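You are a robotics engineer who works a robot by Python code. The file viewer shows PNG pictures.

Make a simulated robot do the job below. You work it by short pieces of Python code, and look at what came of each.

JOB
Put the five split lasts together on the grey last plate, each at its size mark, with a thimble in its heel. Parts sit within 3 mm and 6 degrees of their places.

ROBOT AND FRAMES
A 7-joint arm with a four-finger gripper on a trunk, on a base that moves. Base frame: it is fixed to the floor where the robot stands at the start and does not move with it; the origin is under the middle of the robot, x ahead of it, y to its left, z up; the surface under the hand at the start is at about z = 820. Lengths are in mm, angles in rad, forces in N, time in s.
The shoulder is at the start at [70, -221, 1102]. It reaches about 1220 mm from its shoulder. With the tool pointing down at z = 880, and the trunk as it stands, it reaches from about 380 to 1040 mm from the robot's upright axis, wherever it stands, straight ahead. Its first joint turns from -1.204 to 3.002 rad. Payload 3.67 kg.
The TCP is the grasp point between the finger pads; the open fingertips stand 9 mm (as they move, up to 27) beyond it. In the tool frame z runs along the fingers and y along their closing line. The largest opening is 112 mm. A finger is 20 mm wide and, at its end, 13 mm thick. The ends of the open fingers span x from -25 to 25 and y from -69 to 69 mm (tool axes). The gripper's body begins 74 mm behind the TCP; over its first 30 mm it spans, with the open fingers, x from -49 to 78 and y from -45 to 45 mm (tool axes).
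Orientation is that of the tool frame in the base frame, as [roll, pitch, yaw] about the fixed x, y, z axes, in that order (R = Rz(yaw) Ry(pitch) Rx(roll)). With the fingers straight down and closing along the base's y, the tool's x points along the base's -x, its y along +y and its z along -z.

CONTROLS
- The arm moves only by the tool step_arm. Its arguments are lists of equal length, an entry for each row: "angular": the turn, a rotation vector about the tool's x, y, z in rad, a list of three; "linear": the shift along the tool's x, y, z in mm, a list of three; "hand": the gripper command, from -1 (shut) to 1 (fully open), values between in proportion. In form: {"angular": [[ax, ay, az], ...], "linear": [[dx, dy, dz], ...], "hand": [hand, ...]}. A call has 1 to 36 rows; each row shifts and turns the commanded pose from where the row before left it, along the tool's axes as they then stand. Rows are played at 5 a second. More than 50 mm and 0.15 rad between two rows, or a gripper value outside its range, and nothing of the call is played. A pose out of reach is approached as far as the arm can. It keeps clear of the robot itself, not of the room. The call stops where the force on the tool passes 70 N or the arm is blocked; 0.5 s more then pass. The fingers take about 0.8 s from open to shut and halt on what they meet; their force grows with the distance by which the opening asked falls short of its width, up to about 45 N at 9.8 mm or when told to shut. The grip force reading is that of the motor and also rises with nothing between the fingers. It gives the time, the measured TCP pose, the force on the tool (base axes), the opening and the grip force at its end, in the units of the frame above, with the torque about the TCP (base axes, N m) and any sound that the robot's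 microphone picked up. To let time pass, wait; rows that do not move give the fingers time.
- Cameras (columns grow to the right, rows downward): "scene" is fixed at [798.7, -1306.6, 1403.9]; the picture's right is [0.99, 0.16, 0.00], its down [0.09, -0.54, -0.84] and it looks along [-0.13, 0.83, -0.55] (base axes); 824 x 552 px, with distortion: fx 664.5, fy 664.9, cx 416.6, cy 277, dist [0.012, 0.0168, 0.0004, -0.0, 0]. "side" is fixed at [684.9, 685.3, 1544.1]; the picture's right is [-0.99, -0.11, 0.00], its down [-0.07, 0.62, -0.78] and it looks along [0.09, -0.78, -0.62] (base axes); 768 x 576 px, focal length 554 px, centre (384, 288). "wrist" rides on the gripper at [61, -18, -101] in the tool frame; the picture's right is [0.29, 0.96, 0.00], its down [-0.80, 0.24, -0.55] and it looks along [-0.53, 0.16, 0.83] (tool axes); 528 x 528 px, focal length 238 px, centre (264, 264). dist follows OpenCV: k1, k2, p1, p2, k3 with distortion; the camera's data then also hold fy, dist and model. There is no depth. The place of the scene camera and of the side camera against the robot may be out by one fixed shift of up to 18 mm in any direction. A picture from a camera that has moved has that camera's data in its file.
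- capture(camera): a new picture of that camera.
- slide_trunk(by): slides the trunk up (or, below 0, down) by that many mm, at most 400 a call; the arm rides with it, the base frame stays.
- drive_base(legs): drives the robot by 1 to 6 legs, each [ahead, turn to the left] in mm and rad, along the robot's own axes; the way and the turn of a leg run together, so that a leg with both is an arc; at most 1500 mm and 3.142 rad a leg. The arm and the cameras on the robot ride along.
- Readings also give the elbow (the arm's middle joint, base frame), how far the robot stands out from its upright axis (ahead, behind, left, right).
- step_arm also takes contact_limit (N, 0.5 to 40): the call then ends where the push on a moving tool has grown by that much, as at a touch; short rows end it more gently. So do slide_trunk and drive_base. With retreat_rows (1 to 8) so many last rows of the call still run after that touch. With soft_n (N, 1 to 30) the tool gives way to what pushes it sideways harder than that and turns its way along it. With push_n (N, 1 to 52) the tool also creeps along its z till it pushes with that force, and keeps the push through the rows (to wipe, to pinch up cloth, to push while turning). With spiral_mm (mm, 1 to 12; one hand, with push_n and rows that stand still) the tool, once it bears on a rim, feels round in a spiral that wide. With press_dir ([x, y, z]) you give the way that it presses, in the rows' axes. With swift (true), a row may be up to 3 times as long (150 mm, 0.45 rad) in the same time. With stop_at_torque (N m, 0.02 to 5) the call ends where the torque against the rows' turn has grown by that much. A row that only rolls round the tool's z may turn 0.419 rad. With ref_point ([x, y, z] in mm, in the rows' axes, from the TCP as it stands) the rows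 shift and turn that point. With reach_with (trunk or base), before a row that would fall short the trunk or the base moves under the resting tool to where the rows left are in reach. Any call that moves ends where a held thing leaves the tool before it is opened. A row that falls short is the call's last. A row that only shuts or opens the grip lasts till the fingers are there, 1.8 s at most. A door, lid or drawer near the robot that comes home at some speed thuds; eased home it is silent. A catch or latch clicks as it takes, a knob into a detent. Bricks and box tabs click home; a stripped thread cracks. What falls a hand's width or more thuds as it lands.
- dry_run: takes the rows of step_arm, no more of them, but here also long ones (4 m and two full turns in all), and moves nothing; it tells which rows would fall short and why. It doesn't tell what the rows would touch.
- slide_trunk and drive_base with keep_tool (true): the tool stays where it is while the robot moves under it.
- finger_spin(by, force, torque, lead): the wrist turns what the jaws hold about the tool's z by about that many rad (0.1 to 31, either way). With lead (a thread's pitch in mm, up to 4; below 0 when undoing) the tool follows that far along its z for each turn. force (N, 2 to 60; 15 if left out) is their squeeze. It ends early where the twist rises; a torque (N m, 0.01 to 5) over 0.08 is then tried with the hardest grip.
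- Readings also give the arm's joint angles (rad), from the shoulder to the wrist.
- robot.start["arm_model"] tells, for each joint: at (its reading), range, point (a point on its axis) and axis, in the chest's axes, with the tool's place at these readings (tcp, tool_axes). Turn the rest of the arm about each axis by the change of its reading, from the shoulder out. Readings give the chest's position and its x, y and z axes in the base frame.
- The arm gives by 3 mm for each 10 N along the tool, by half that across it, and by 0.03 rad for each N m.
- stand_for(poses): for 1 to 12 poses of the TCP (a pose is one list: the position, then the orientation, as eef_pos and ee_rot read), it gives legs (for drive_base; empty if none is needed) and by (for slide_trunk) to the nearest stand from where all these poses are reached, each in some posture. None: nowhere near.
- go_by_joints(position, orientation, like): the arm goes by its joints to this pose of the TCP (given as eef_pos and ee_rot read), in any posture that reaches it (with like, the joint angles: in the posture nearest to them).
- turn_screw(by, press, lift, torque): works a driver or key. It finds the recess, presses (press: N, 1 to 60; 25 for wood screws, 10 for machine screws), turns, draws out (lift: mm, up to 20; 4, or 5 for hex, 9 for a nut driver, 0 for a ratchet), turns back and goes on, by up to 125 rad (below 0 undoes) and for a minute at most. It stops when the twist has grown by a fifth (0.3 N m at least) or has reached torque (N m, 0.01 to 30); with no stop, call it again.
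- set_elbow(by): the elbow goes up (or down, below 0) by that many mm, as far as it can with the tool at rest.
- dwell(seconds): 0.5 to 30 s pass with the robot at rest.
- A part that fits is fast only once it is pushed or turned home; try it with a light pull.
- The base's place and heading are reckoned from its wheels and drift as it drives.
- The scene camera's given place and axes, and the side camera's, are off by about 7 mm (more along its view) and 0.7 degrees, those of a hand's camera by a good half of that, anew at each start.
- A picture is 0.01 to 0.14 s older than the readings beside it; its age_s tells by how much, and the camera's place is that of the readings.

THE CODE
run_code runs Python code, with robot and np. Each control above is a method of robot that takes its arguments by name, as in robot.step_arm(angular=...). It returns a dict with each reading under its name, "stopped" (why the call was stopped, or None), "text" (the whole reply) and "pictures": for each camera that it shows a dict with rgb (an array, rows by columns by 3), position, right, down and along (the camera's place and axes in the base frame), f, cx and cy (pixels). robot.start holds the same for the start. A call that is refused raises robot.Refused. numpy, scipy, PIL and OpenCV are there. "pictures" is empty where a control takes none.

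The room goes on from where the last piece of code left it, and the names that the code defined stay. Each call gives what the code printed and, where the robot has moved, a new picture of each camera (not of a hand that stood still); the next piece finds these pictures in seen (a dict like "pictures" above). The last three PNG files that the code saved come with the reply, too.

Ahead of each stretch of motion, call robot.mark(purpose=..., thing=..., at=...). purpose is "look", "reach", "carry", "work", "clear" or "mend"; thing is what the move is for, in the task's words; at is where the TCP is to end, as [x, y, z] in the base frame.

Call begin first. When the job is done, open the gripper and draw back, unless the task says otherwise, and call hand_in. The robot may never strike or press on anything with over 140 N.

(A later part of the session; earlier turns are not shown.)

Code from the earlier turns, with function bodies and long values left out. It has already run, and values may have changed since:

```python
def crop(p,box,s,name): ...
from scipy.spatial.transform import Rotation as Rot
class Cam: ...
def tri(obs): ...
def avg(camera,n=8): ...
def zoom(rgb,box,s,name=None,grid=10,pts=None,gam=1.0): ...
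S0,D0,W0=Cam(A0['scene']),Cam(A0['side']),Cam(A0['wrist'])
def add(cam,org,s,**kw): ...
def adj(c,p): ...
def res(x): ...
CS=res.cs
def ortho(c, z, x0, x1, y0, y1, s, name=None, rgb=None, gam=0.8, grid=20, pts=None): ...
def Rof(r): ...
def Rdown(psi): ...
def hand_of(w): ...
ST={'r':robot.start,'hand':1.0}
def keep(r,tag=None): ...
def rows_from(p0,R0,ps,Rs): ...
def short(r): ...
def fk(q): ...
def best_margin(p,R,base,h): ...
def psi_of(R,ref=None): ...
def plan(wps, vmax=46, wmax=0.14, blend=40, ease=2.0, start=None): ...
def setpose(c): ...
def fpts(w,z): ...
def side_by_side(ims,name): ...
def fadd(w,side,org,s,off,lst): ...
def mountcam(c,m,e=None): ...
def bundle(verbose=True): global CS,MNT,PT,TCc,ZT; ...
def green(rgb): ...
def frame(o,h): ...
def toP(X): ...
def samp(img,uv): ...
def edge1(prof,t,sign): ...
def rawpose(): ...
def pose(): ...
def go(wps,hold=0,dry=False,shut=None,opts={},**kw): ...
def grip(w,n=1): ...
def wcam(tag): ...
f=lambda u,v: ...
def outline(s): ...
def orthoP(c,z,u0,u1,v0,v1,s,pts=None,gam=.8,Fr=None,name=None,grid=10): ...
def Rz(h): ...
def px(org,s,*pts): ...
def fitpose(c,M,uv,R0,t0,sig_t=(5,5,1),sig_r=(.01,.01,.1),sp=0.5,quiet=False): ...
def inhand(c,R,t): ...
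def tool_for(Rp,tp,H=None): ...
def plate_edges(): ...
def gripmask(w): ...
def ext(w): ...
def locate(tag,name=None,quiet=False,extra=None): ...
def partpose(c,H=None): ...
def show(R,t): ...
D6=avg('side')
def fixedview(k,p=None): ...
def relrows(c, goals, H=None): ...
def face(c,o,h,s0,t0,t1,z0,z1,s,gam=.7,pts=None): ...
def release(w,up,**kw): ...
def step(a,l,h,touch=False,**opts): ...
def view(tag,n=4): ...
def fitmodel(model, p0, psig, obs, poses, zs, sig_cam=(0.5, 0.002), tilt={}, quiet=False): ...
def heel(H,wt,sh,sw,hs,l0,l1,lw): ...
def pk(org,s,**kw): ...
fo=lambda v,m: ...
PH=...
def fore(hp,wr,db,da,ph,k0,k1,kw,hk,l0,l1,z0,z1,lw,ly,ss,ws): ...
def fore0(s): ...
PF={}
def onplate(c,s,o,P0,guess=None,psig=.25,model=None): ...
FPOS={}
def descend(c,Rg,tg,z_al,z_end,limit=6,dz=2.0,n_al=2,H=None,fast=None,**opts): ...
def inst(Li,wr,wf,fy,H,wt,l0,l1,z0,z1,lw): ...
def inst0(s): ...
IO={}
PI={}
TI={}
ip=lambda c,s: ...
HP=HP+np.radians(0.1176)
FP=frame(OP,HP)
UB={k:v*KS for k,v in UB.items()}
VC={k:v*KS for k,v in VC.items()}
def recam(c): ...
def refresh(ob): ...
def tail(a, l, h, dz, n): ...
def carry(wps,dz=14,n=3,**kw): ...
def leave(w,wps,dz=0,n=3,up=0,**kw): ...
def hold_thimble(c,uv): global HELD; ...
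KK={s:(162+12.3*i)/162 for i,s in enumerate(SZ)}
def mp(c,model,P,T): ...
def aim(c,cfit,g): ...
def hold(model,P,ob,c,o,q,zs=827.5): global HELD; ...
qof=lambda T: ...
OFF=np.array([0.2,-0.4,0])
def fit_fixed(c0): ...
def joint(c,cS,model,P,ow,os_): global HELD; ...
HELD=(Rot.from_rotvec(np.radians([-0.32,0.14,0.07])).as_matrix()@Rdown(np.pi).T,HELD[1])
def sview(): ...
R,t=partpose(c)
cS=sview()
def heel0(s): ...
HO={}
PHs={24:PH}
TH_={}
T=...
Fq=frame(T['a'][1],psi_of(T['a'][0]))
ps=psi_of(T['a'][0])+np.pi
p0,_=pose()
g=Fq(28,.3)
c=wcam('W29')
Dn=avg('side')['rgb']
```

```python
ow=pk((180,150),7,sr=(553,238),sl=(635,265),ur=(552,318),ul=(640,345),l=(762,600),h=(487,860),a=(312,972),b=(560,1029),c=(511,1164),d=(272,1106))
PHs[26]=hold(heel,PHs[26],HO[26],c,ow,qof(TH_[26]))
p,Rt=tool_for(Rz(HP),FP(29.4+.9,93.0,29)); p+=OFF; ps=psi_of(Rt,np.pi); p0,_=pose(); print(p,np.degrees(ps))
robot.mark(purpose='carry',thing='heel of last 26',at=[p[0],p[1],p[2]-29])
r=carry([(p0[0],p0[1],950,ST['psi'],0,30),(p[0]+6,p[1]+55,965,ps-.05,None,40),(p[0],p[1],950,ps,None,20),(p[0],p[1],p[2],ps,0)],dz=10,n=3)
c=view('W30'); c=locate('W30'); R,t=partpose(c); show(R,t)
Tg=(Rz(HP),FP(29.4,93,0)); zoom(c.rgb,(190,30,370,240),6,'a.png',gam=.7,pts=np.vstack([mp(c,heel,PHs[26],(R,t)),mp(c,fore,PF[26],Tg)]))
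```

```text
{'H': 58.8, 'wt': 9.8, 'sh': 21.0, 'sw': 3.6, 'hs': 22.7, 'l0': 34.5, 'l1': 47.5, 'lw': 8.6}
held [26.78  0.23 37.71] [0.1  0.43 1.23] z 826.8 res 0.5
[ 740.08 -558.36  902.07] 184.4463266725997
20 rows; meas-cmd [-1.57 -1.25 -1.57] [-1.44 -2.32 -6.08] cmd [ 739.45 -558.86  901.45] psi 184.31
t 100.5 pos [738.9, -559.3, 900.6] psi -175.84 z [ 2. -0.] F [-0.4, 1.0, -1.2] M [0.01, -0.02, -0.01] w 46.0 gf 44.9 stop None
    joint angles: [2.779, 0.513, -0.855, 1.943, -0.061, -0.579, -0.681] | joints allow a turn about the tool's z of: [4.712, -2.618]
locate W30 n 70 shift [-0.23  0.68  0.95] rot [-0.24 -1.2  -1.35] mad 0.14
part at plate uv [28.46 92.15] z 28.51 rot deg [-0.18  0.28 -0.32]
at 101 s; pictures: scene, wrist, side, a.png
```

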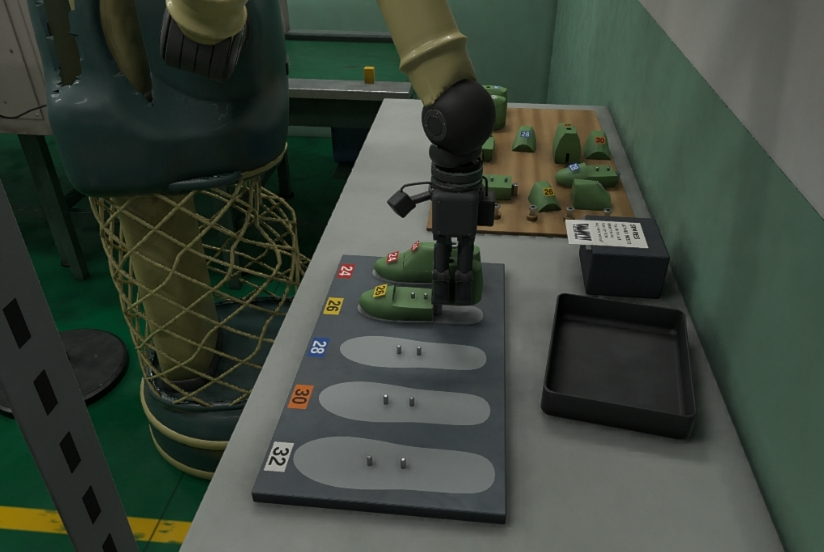

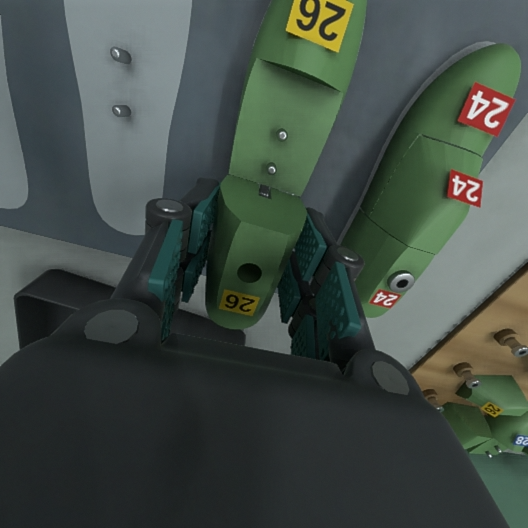

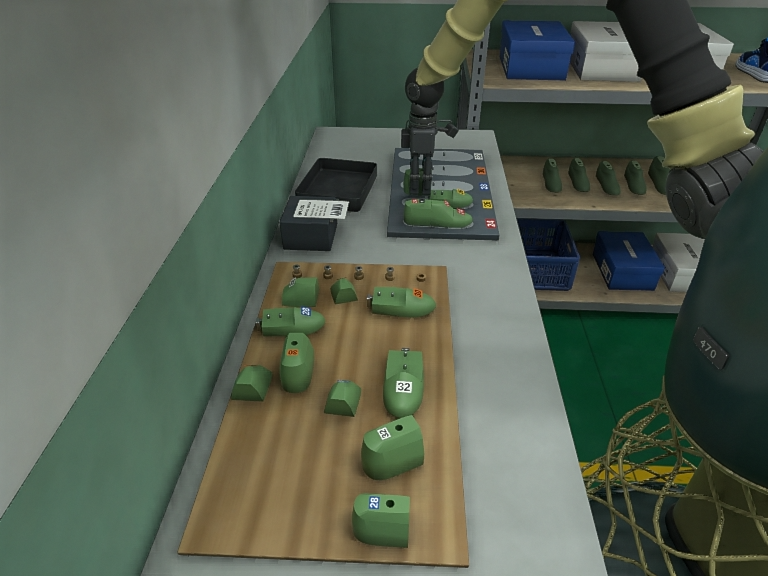

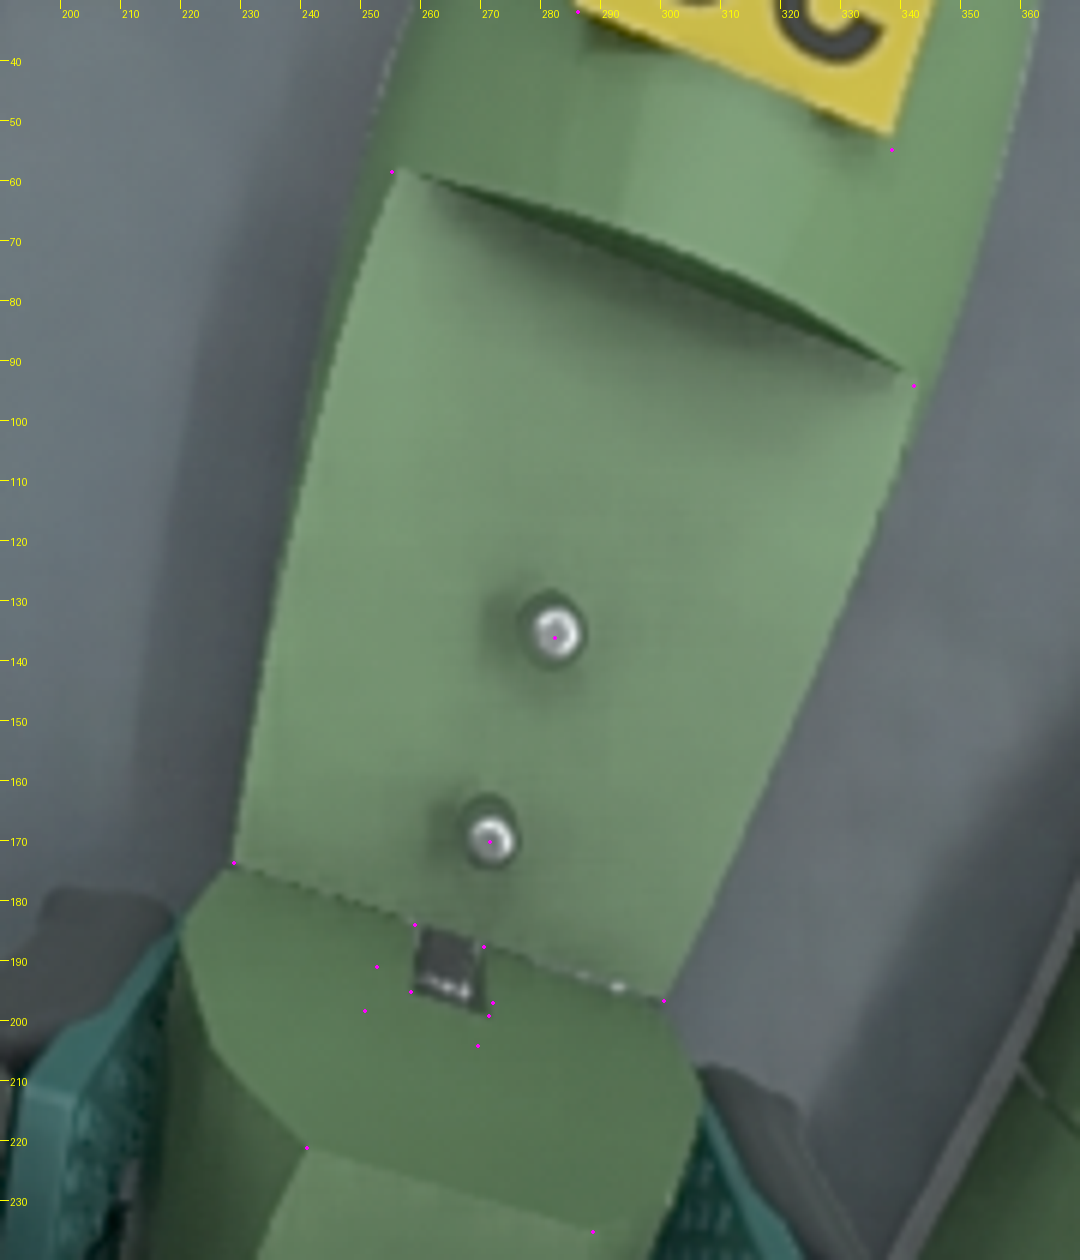

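```python
FPOS[26]=onplate(c,26,pk((190,30),6,r=(232,861),l=(665,998),pb=(491,840),pa=(557,633)),PF[26],psig=.3)
Rg,tg=FPOS[26]; tg=tg+Rg@[1.0,0,0]
r=descend(c,Rg,tg,27,-3,fast=(16,3,4))
c=view('W31'); c=locate('W31'); R,t=partpose(c); show(R,t)
cS=sview(); side_by_side([zoom(c.rgb,(190,110,340,260),5,gam=.7),zoom(cS.rgb,(390,260,500,335),8,gam=.7)],'a.png')
```

```text
{'hp': 23.4, 'wr': 23.35, 'db': 11.01, 'da': 29.11, 'ph': 7.4, 'k0': 6.81, 'k1': 11.85, 'kw': 6.51, 'hk': 19.66, 'l0': 83.79, 'l1': 66.67, 'z0': 28.0, 'z1': 33.81, 'lw': 12.37, 'ly': 0.19, 'ss': 55.58, 'ws': 23.17}
p [ 712.3  -559.84  835.18] heading 3.26 tilt [-0.  0.]
  view 0 shift [ 0.  0. -0.] max res 0.2 {}
part at plate uv [29.16 92.95] z 0.02 rot deg [-0.   -0.    0.04]
correction [ 1.65  0.9  -1.49] [ 0.19 -0.27  0.36]
14 rows; meas-cmd [ 0.68 -0.57  2.52] [-2.1   0.17 -2.41] cmd [ 740.85 -557.9   870.08] psi 184.67
t 103.5 pos [741.1, -558.1, 871.7] psi -175.44 z [ 5. -0.] F [-1.2, -0.9, 3.6] M [0.03, 0.21, 0.0] w 46.0 gf 45.1 stop None
    joint angles: [2.744, 0.552, -0.836, 1.939, -0.066, -0.532, -0.684] | joints allow a turn about the tool's z of: [4.712, -2.793]
height over seat by readings 0.6
locate W31 n 49 shift [-0.71  0.2  -0.24] rot [ 0.94 -1.28 -0.5 ] mad 0.10
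part at plate uv [31.19 92.6 ] z -0.70 rot deg [0.03 0.04 0.12]
at 104 s; pictures: scene, wrist, side, a.png
```

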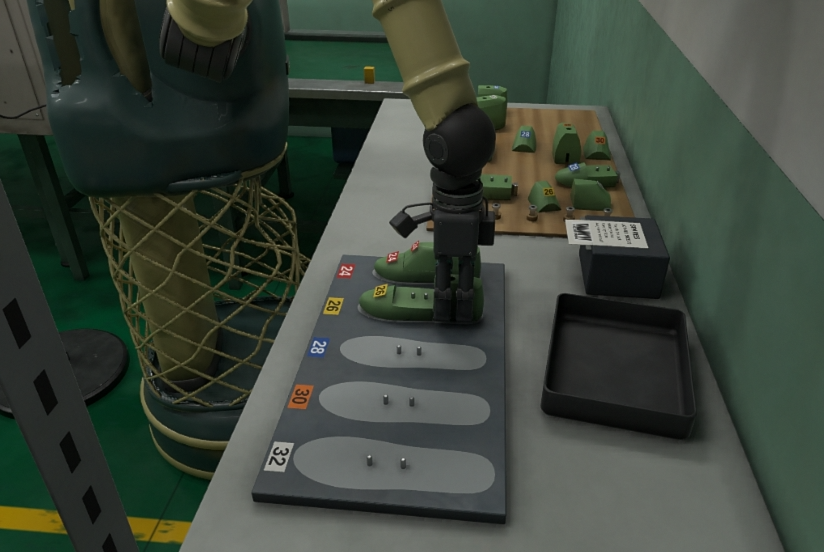

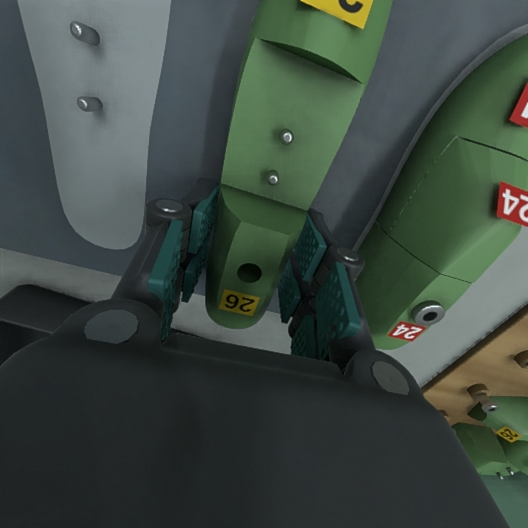

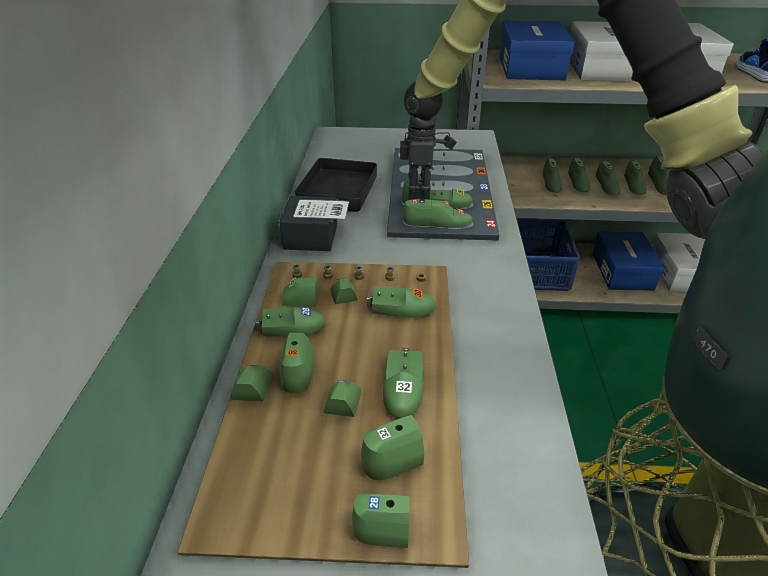

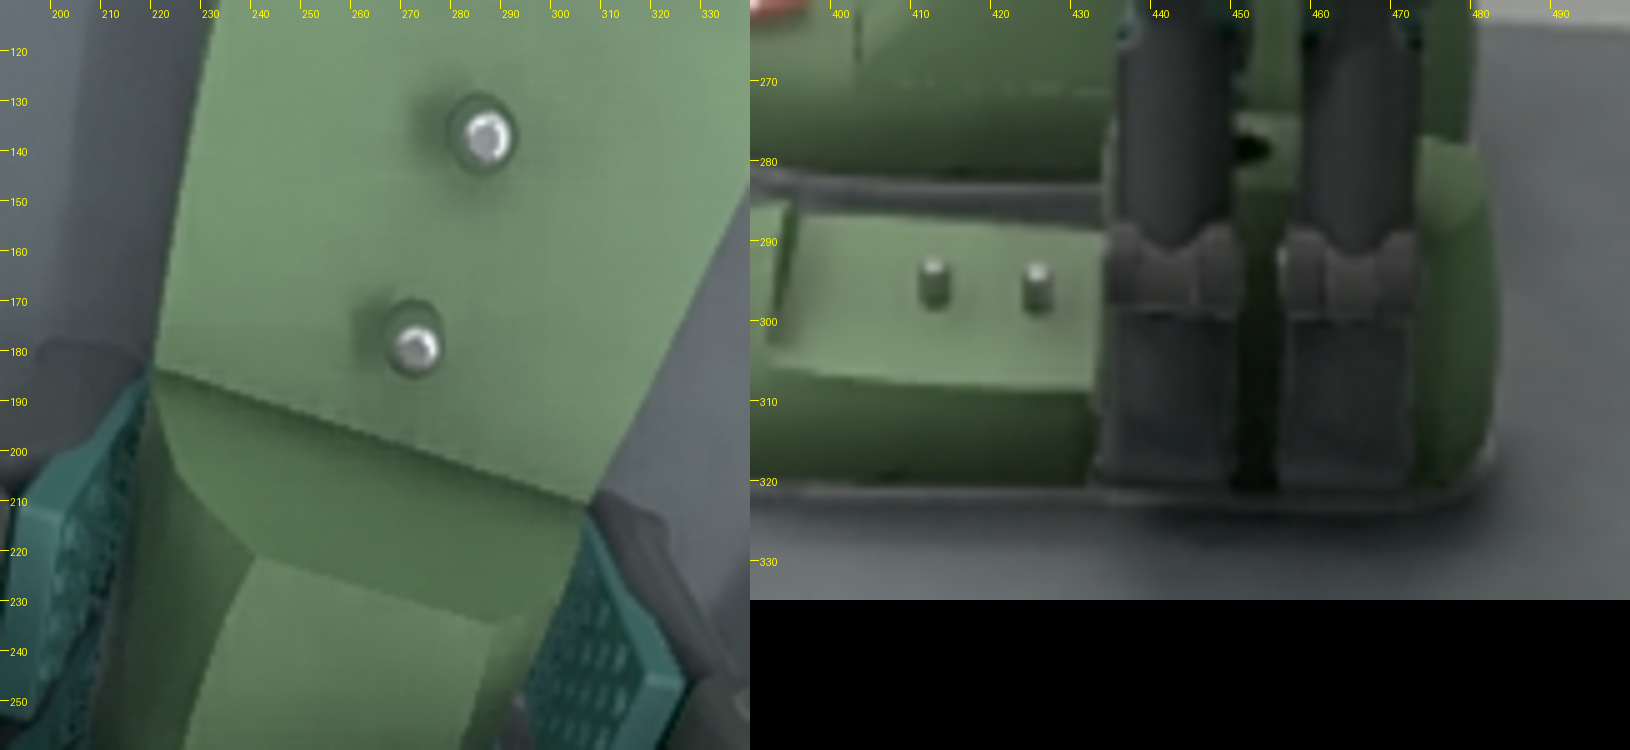

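```python
FPOS[26]=onplate(c,26,pk((190,110),5,r=(153,365),l=(591,505),pb=(415,347),pa=(486,139)),PF[26],psig=.3)
def inst0(s):
    k=KK[s]; return dict(Li=50.8*k,wr=21.7*k,wf=21.3*k,fy=.8,H=32.2*k,wt=9.7*k,l0=35.7*k+5.5,l1=35.7*k-5.5,z0=29.6*k-5,z1=29.6*k+5,lw=9.9)
IO[26]=[(CS['D'],'a',pk((245,255),7,rl=(790,319),rr=(634,342),tl=(742,231),tr=(668,238))),(CS['W14'],'a',pk((340,130),7,rl=(617,545),rr=(984,123),tl=(948,560),tr=(1167,340))),
 (CS['S'],'a',pk((420,140),7,fl=(830,504),fr=(988,487),tl=(812,291),tr=(886,286),c=(861,339),d=(930,335),a=(941,386),b=(873,391))),(CS['W1'],'a',pk((170,70),6,fl=(612,934),rl=(792,972),tr=(771,1127)))]
PI[26],T,_=fitmodel(inst,inst0(26),{},IO[26],dict(a=(858,-157,np.radians(115))),827.5,tilt=dict(a=(.5,.001))); TI[26]=T['a']
IO[32]=[(CS['D'],'a',pk((245,255),7,fr=(259,352),rr=(497,361),tr=(490,184),tl=(503,158))),(CS['S'],'a',pk((420,140),7,rl=(1077,481),fl=(1338,492),tl=(1085,307),tr=(1080,271))),
 (CS['W1'],'a',pk((170,70),6,rl=(563,1128),rr=(706,1195),fl=(468,1268),tl=(609,1224),tr=(688,1252)))]
PI[32],T,_=fitmodel(inst,inst0(32),{},IO[32],dict(a=(915,-170,np.radians(180))),827.5,tilt=dict(a=(.5,.001))); TI[32]=T['a']
I26=frame(TI[26][1],psi_of(TI[26][0])); X=np.array(list(inst(**PI[32]).values()))@TI[32][0].T+TI[32][1]; print(((X-TI[26][1])@TI[26][0])[:6])
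both=lambda c: np.vstack([ip(c,26),ip(c,32)])
side_by_side([zoom(CS['D'].rgb,(275,270,365,312),9,pts=both(CS['D']),gam=.7),zoom(CS['S'].rgb,(522,170,618,218),8,pts=both(CS['S']),gam=.7)],'a.png')
zoom(CS['W1'].rgb,(235,215,315,300),10,'b.png',pts=both(CS['W1']),gam=.7)
```

```text
{'hp': 23.44, 'wr': 23.49, 'db': 11.17, 'da': 29.1, 'ph': 7.29, 'k0': 6.81, 'k1': 11.85, 'kw': 6.51, 'hk': 19.66, 'l0': 83.79, 'l1': 66.67, 'z0': 28.0, 'z1': 33.81, 'lw': 12.37, 'ly': 0.19, 'ss': 55.58, 'ws': 23.17}
p [ 713.24 -560.18  835.2 ] heading 3.38 tilt [-0. -0.]
  view 0 shift [-0.  0. -0.] max res 0.3 {}
part at plate uv [30.08 92.56] z 0.03 rot deg [ 0.   -0.    0.16]
{'Li': 55.22, 'wr': 23.01, 'wf': 21.94, 'fy': 0.57, 'H': 34.26, 'wt': 10.42, 'l0': 44.57, 'l1': 33.54, 'z0': 26.25, 'z1': 35.72, 'lw': 9.36}
a [ 858.07 -157.14  827.88] heading 110.86 tilt [-0.01 -0.  ]
  view 0 shift [ 0.02  0.03 -0.01] max res 0.5 {}
  view 1 shift [ 0.11  0.04 -0.02] max res 0.4 {}
  view 2 shift [-0.19 -0.14 -0.28] max res 0.4 {}
  view 3 shift [ 0.05  0.07 -0.02] max res 0.4 {}
{'Li': 66.88, 'wr': 27.22, 'wf': 26.66, 'fy': 1.63, 'H': 42.44, 'wt': 11.29, 'l0': 52.04, 'l1': 41.04, 'z0': 33.59, 'z1': 43.59, 'lw': 9.9}
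a [ 918.06 -164.74  827.7 ] heading -174.99 tilt [-0.  0.]
  view 0 shift [ 0.15  0.11 -0.09] max res 3.1 {'tr': [0.2, 3.1]}
  view 1 shift [-0.2  -0.03 -0.12] max res 0.7 {}
  view 2 shift [ 0.04 -0.08  0.01] max res 2.3 {'tr': [-2.3, 0.1]}
[[  -2.28  -60.78   -0.19]
 [ -54.64  -45.92   -0.19]
 [ -22.65 -124.52   -0.2 ]
 [ -73.94 -109.96   -0.2 ]
 [ -17.6   -56.44   42.25]
 [ -39.32  -50.27   42.25]]
at 104 s; pictures: a.png, b.png
```

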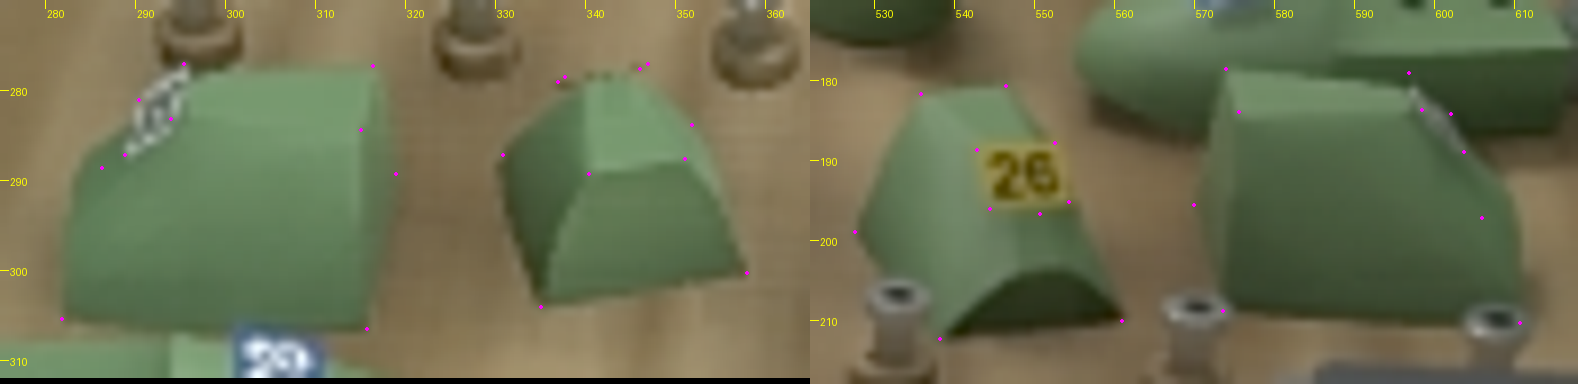

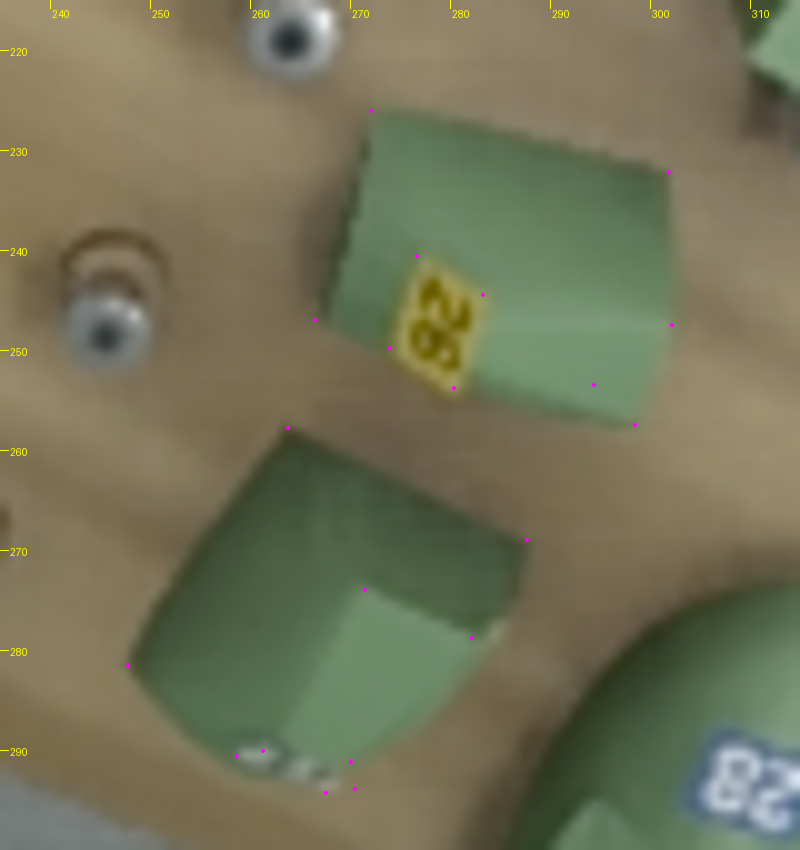

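```python
g=I26(-28,0.3); ps=psi_of(TI[26][0])+np.pi; p0,_=pose()
robot.mark(purpose='reach',thing='instep block of last 26',at=[g[0],g[1],857])
r=leave(57,[(p0[0],p0[1],945,ST['psi'],57,25),(790,-330,950,None,None,60),(g[0]-4,g[1]-15,940,ps,54,25),(g[0],g[1],900,ps,54)],dz=8,n=2,up=1.5)
c=view('W32'); c=wcam('W32')
side_by_side([zoom(c.rgb,(190,130,330,300),7,gam=.7,pts=ip(c,26)),zoom(sview().rgb,(350,265,490,335),4,gam=.7)],'a.png')
zoom(c.rgb,(0,0,230,300),4,'b.png',gam=.7,pts=ip(c,32))
```

```text
22 rows; meas-cmd [1.33 0.2  0.78] [ 1.86 -4.57  2.28] cmd [ 868.29 -183.33  900.31] psi 290.91
t 108.4 pos [868.8, -182.9, 901.0] psi -68.98 z [5. 2.] F [0.0, -0.1, 0.2] M [0.0, 0.03, -0.01] w 53.9 gf 0.1 stop None
    joint angles: [2.595, 0.447, -0.07, 1.95, -0.572, -0.654, -1.468] | joints allow a turn about the tool's z of: [4.363, -1.92]
at 108 s; pictures: scene, wrist, side, a.png, b.png
```

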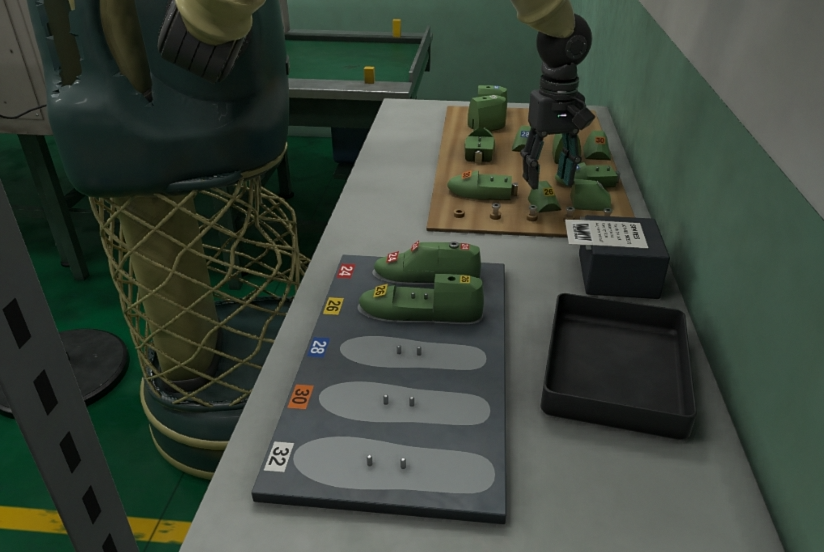

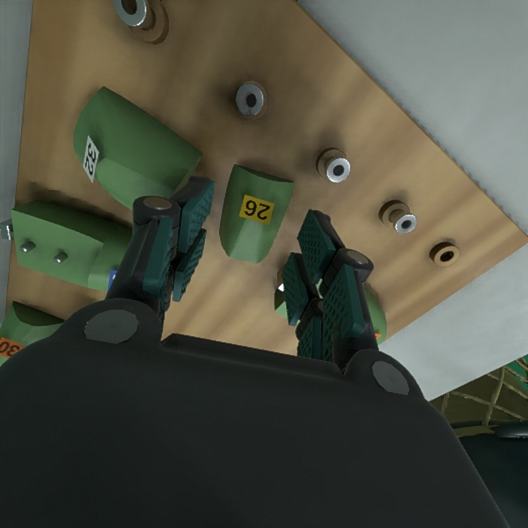

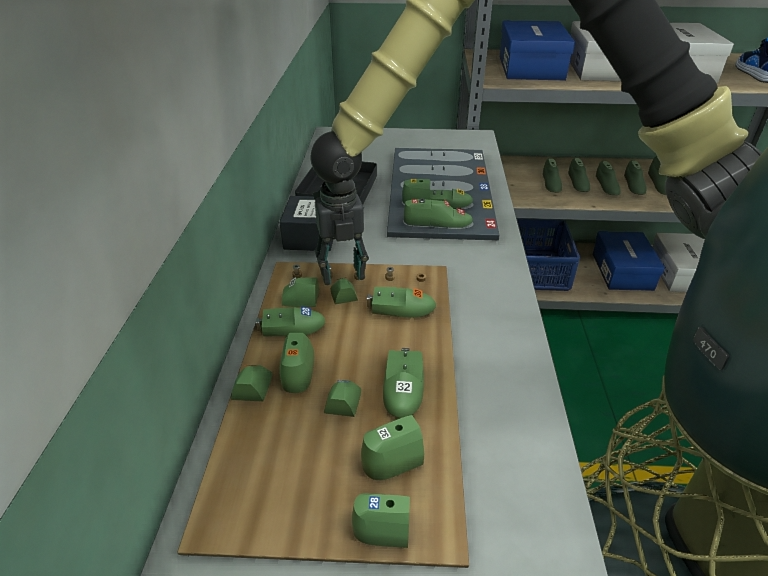

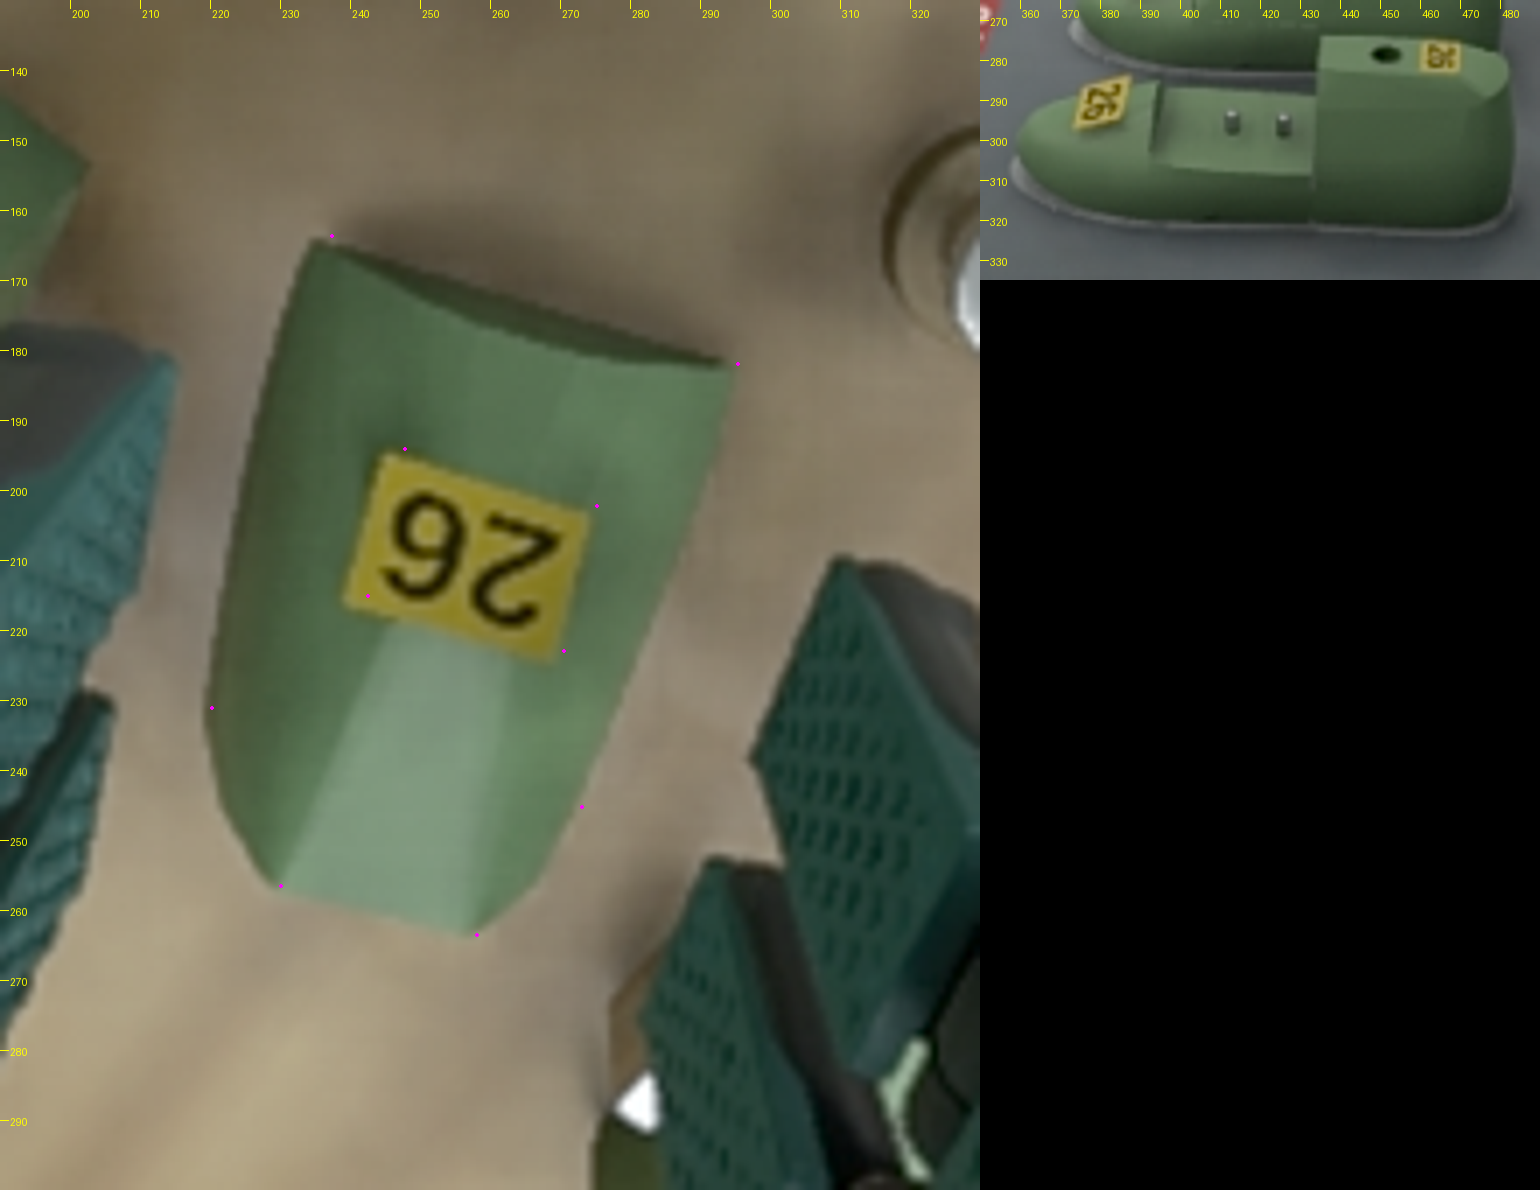

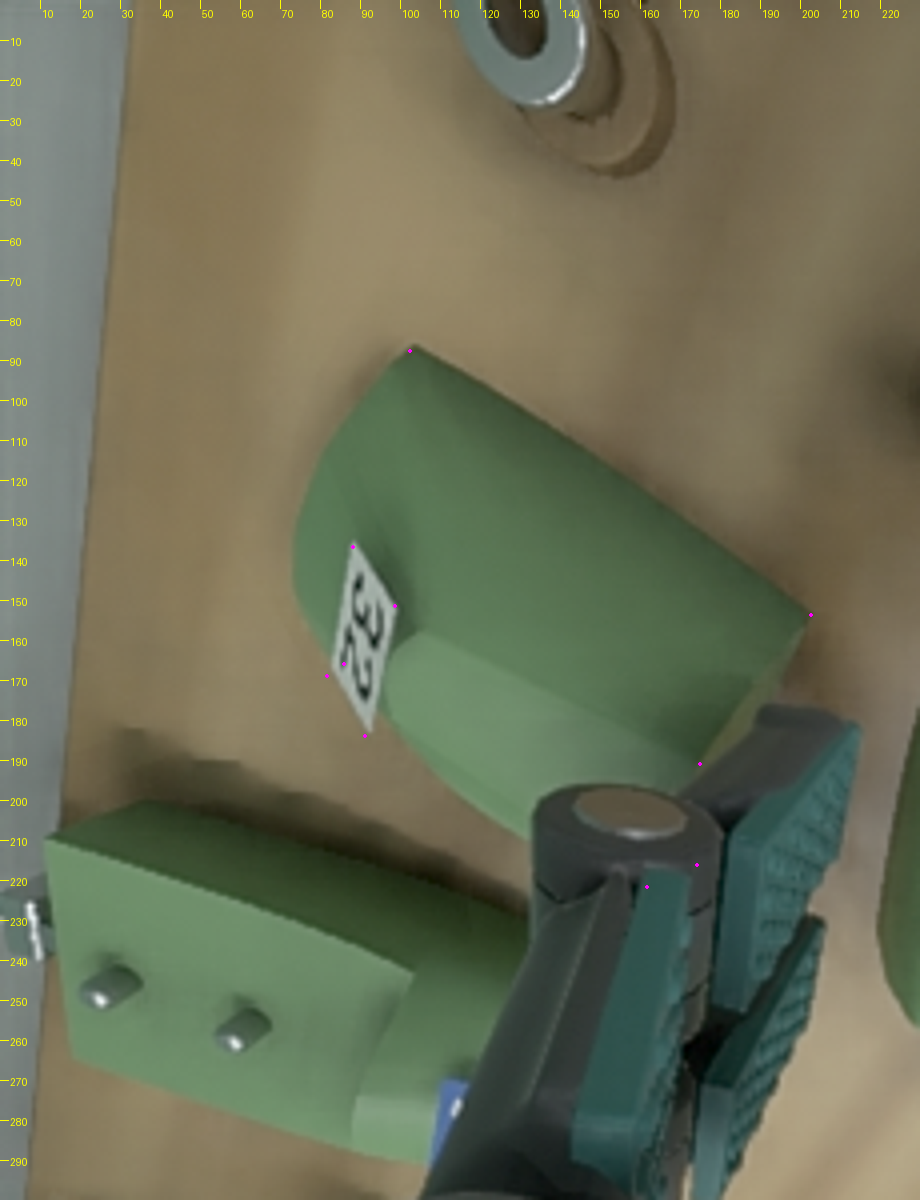

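```python
IO[32].append((c,'a',pk((0,0),4,fl=(413,343),rl=(812,615),tl=(699,763),b=(354,540),c=(398,606),d=(371,735),a=(332,667))))
IO[26].append((c,'a',pk((190,130),7,fr=(314,238),fl=(735,362),a=(384,451),b=(592,513),c=(555,664),d=(341,604),tl=(465,935),tr=(274,887))))
PI[26],T,cs=fitmodel(inst,PI[26],{},IO[26],dict(a=qof(TI[26])),827.5,tilt=dict(a=(.5,.001)),quiet=True); TI[26]=T['a']
I26=frame(TI[26][1],psi_of(TI[26][0])); g=aim(c,cs[-1],I26(-28,.3)); ps=psi_of(TI[26][0])+np.pi; print(g,np.degrees(ps))
r=go([(g[0],g[1],887,ps,54,5),(g[0],g[1],857.0,ps,54)],vmax=10,ease=1,shut=40,opts=dict(contact_limit=5))
c=view('W33'); c=wcam('W33'); zoom(c.rgb,(180,150,330,325),7,'a.png',gam=.7,pts=ip(c,26))
```

```text
[ 868.62 -182.74  827.95] 291.2235310461595
7 rows; meas-cmd [ 0.31 -0.32 -0.33] [-0.54  3.05  2.4 ] cmd [ 868.75 -182.87  856.87] psi 291.28
t 111.3 pos [868.3, -183.3, 856.4] psi -68.64 z [-3. -1.] F [-0.1, 0.8, 1.5] M [0.01, 0.05, 0.0] w 46.5 gf 26.1 stop None
    joint angles: [2.52, 0.447, -0.068, 1.946, -0.59, -0.592, -1.461] | joints allow a turn about the tool's z of: [5.061, -1.92]
at 111 s; pictures: scene, wrist, side, a.png
```

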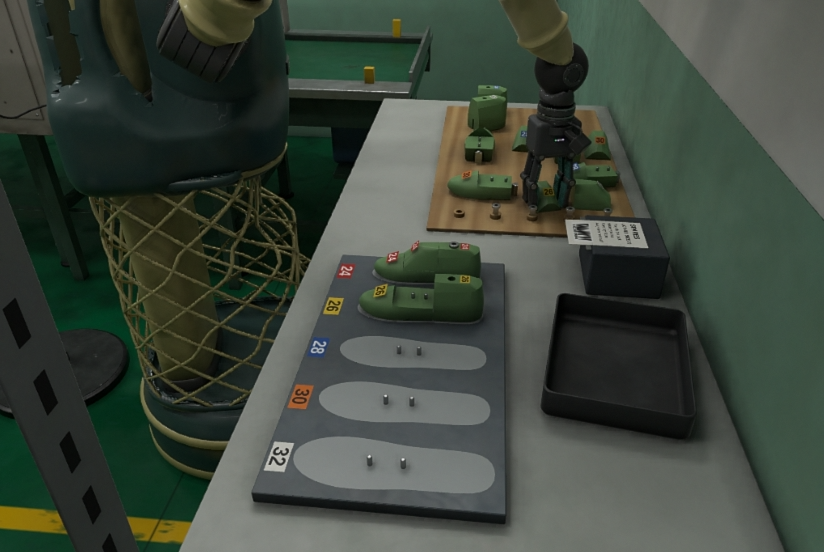

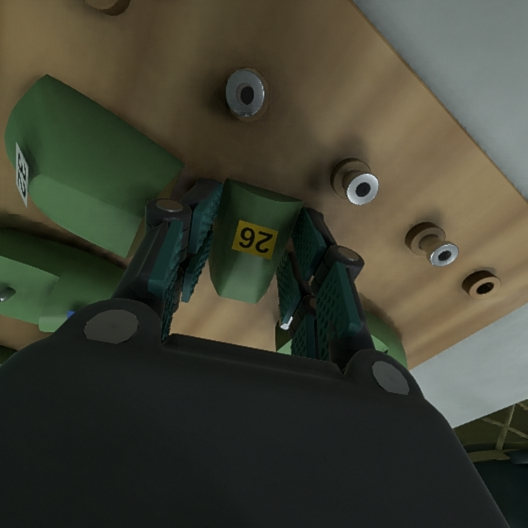

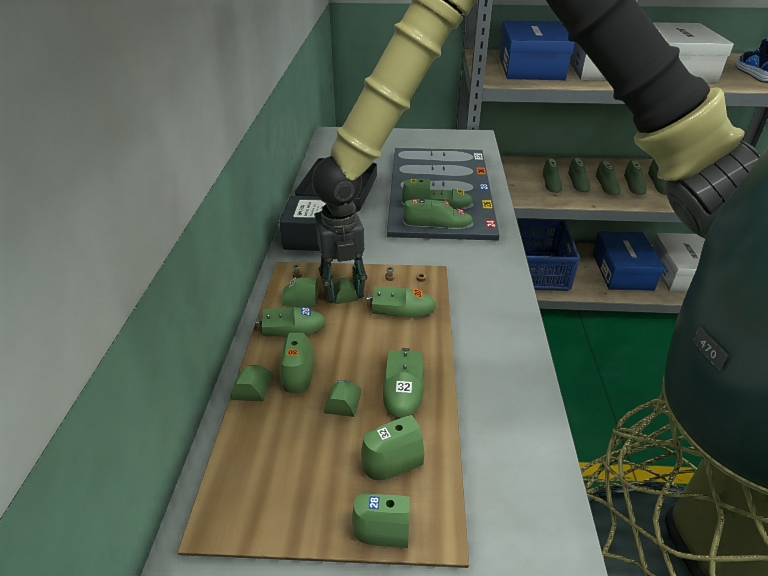

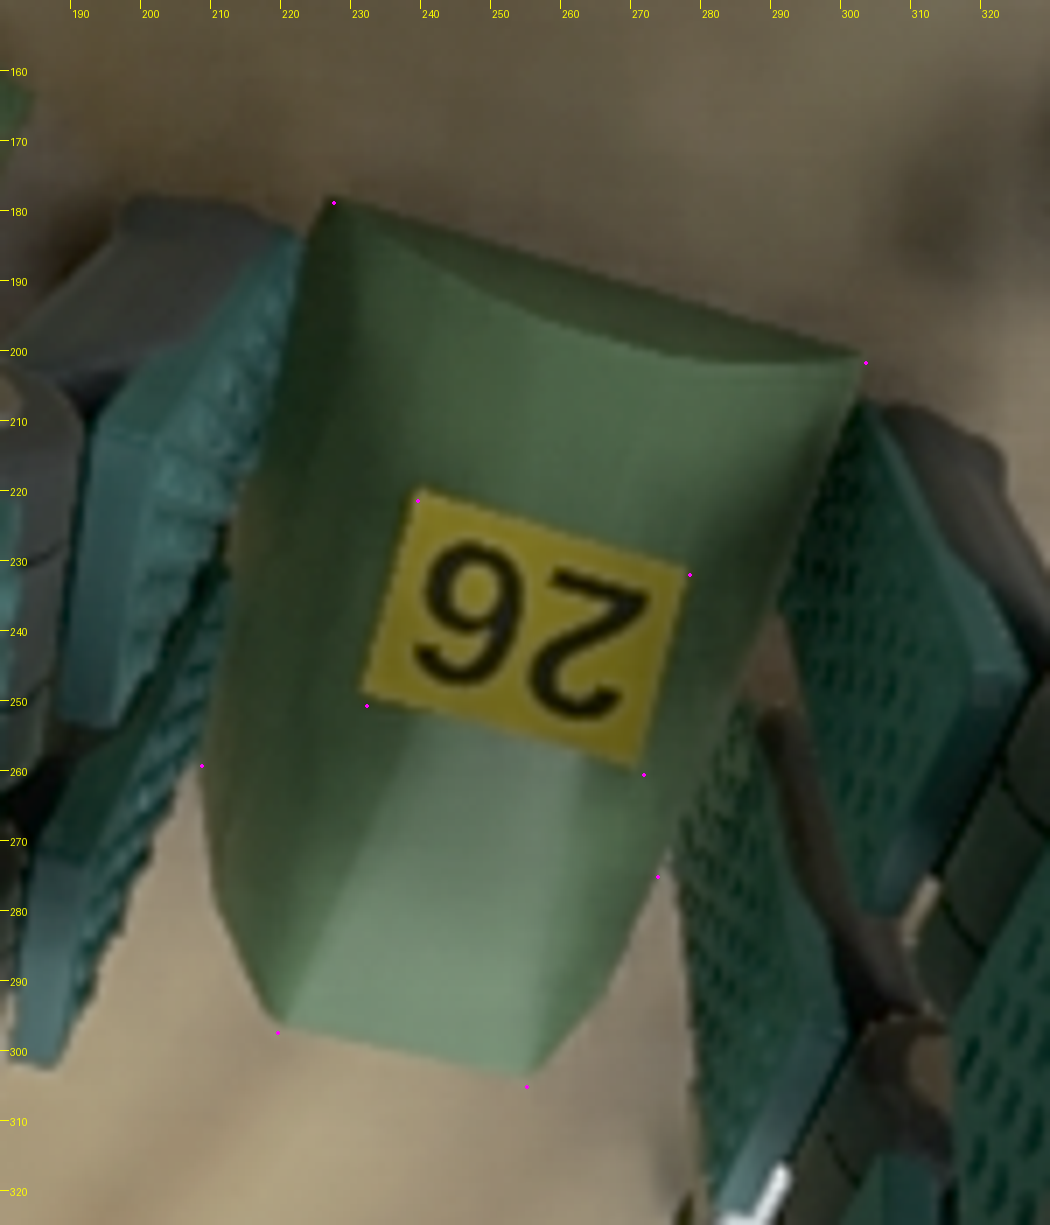

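```python
ow=pk((180,150),7,fr=(329,194),fl=(866,354),a=(417,486),b=(688,566),c=(639,767),d=(360,691),tl=(528,1078),tr=(279,1023))
PI[26]=hold(inst,PI[26],IO[26],c,ow,qof(TI[26]))
p,Rt=tool_for(Rz(HP),FP(30.1-3,92.7,45)); p+=OFF; ps=psi_of(Rt,np.pi); p0,_=pose(); print(p,np.degrees(ps))
robot.mark(purpose='carry',thing='instep block of last 26',at=[p[0]+3,p[1],p[2]-21])
r=carry([(p0[0],p0[1],925,ST['psi'],40,25),(p[0]+25,p[1]+100,952,None,None,50),(p[0],p[1],950,ps,None,15),(p[0],p[1],p[2],ps,40)],dz=10,n=3)
c=view('W34'); c=locate('W34'); R,t=partpose(c); show(R,t)
cS=sview(); side_by_side([zoom(c.rgb,(190,110,340,320),6,gam=.7,pts=np.vstack([mp(c,inst,PI[26],(R,t)),mp(c,fore,PF[26],FPOS[26])[8:12]])),zoom(cS.rgb,(380,260,450,330),9,gam=.7,pts=mp(cS,inst,PI[26],(R,t)))],'a.png')
```

```text
{'Li': 55.1, 'wr': 23.0, 'wf': 22.6, 'fy': 0.7, 'H': 34.2, 'wt': 10.3, 'l0': 44.1, 'l1': 32.0, 'z0': 26.0, 'z1': 34.8, 'lw': 10.2}
held [-27.66   0.31  29.07] [-0.21  0.02 -0.16] z 827.6 res 0.5
[ 682.84 -562.28  909.22] 183.0592848531419
21 rows; meas-cmd [-2.7  -0.06 -0.66] [ 3.85  0.27 -0.81] cmd [ 681.76 -562.3   908.96] psi 183.04
t 115.7 pos [680.0, -562.0, 907.9] psi -177.04 z [1. 4.] F [0.5, -0.2, -0.7] M [-0.03, 0.03, 0.03] w 46.5 gf 26.3 stop None
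    joint angles: [2.78, 0.438, -0.972, 2.046, 0.134, -0.546, -0.899] | joints allow a turn about the tool's z of: [4.712, -2.443]
locate W34 n 152 shift [ 0.73 -0.12  0.54] rot [-0.33 -2.49  0.8 ] mad 0.15
part at plate uv [25.37 92.4 ] z 44.94 rot deg [ 0.34 -0.12  0.01]
at 116 s; pictures: scene, wrist, side, a.png
```

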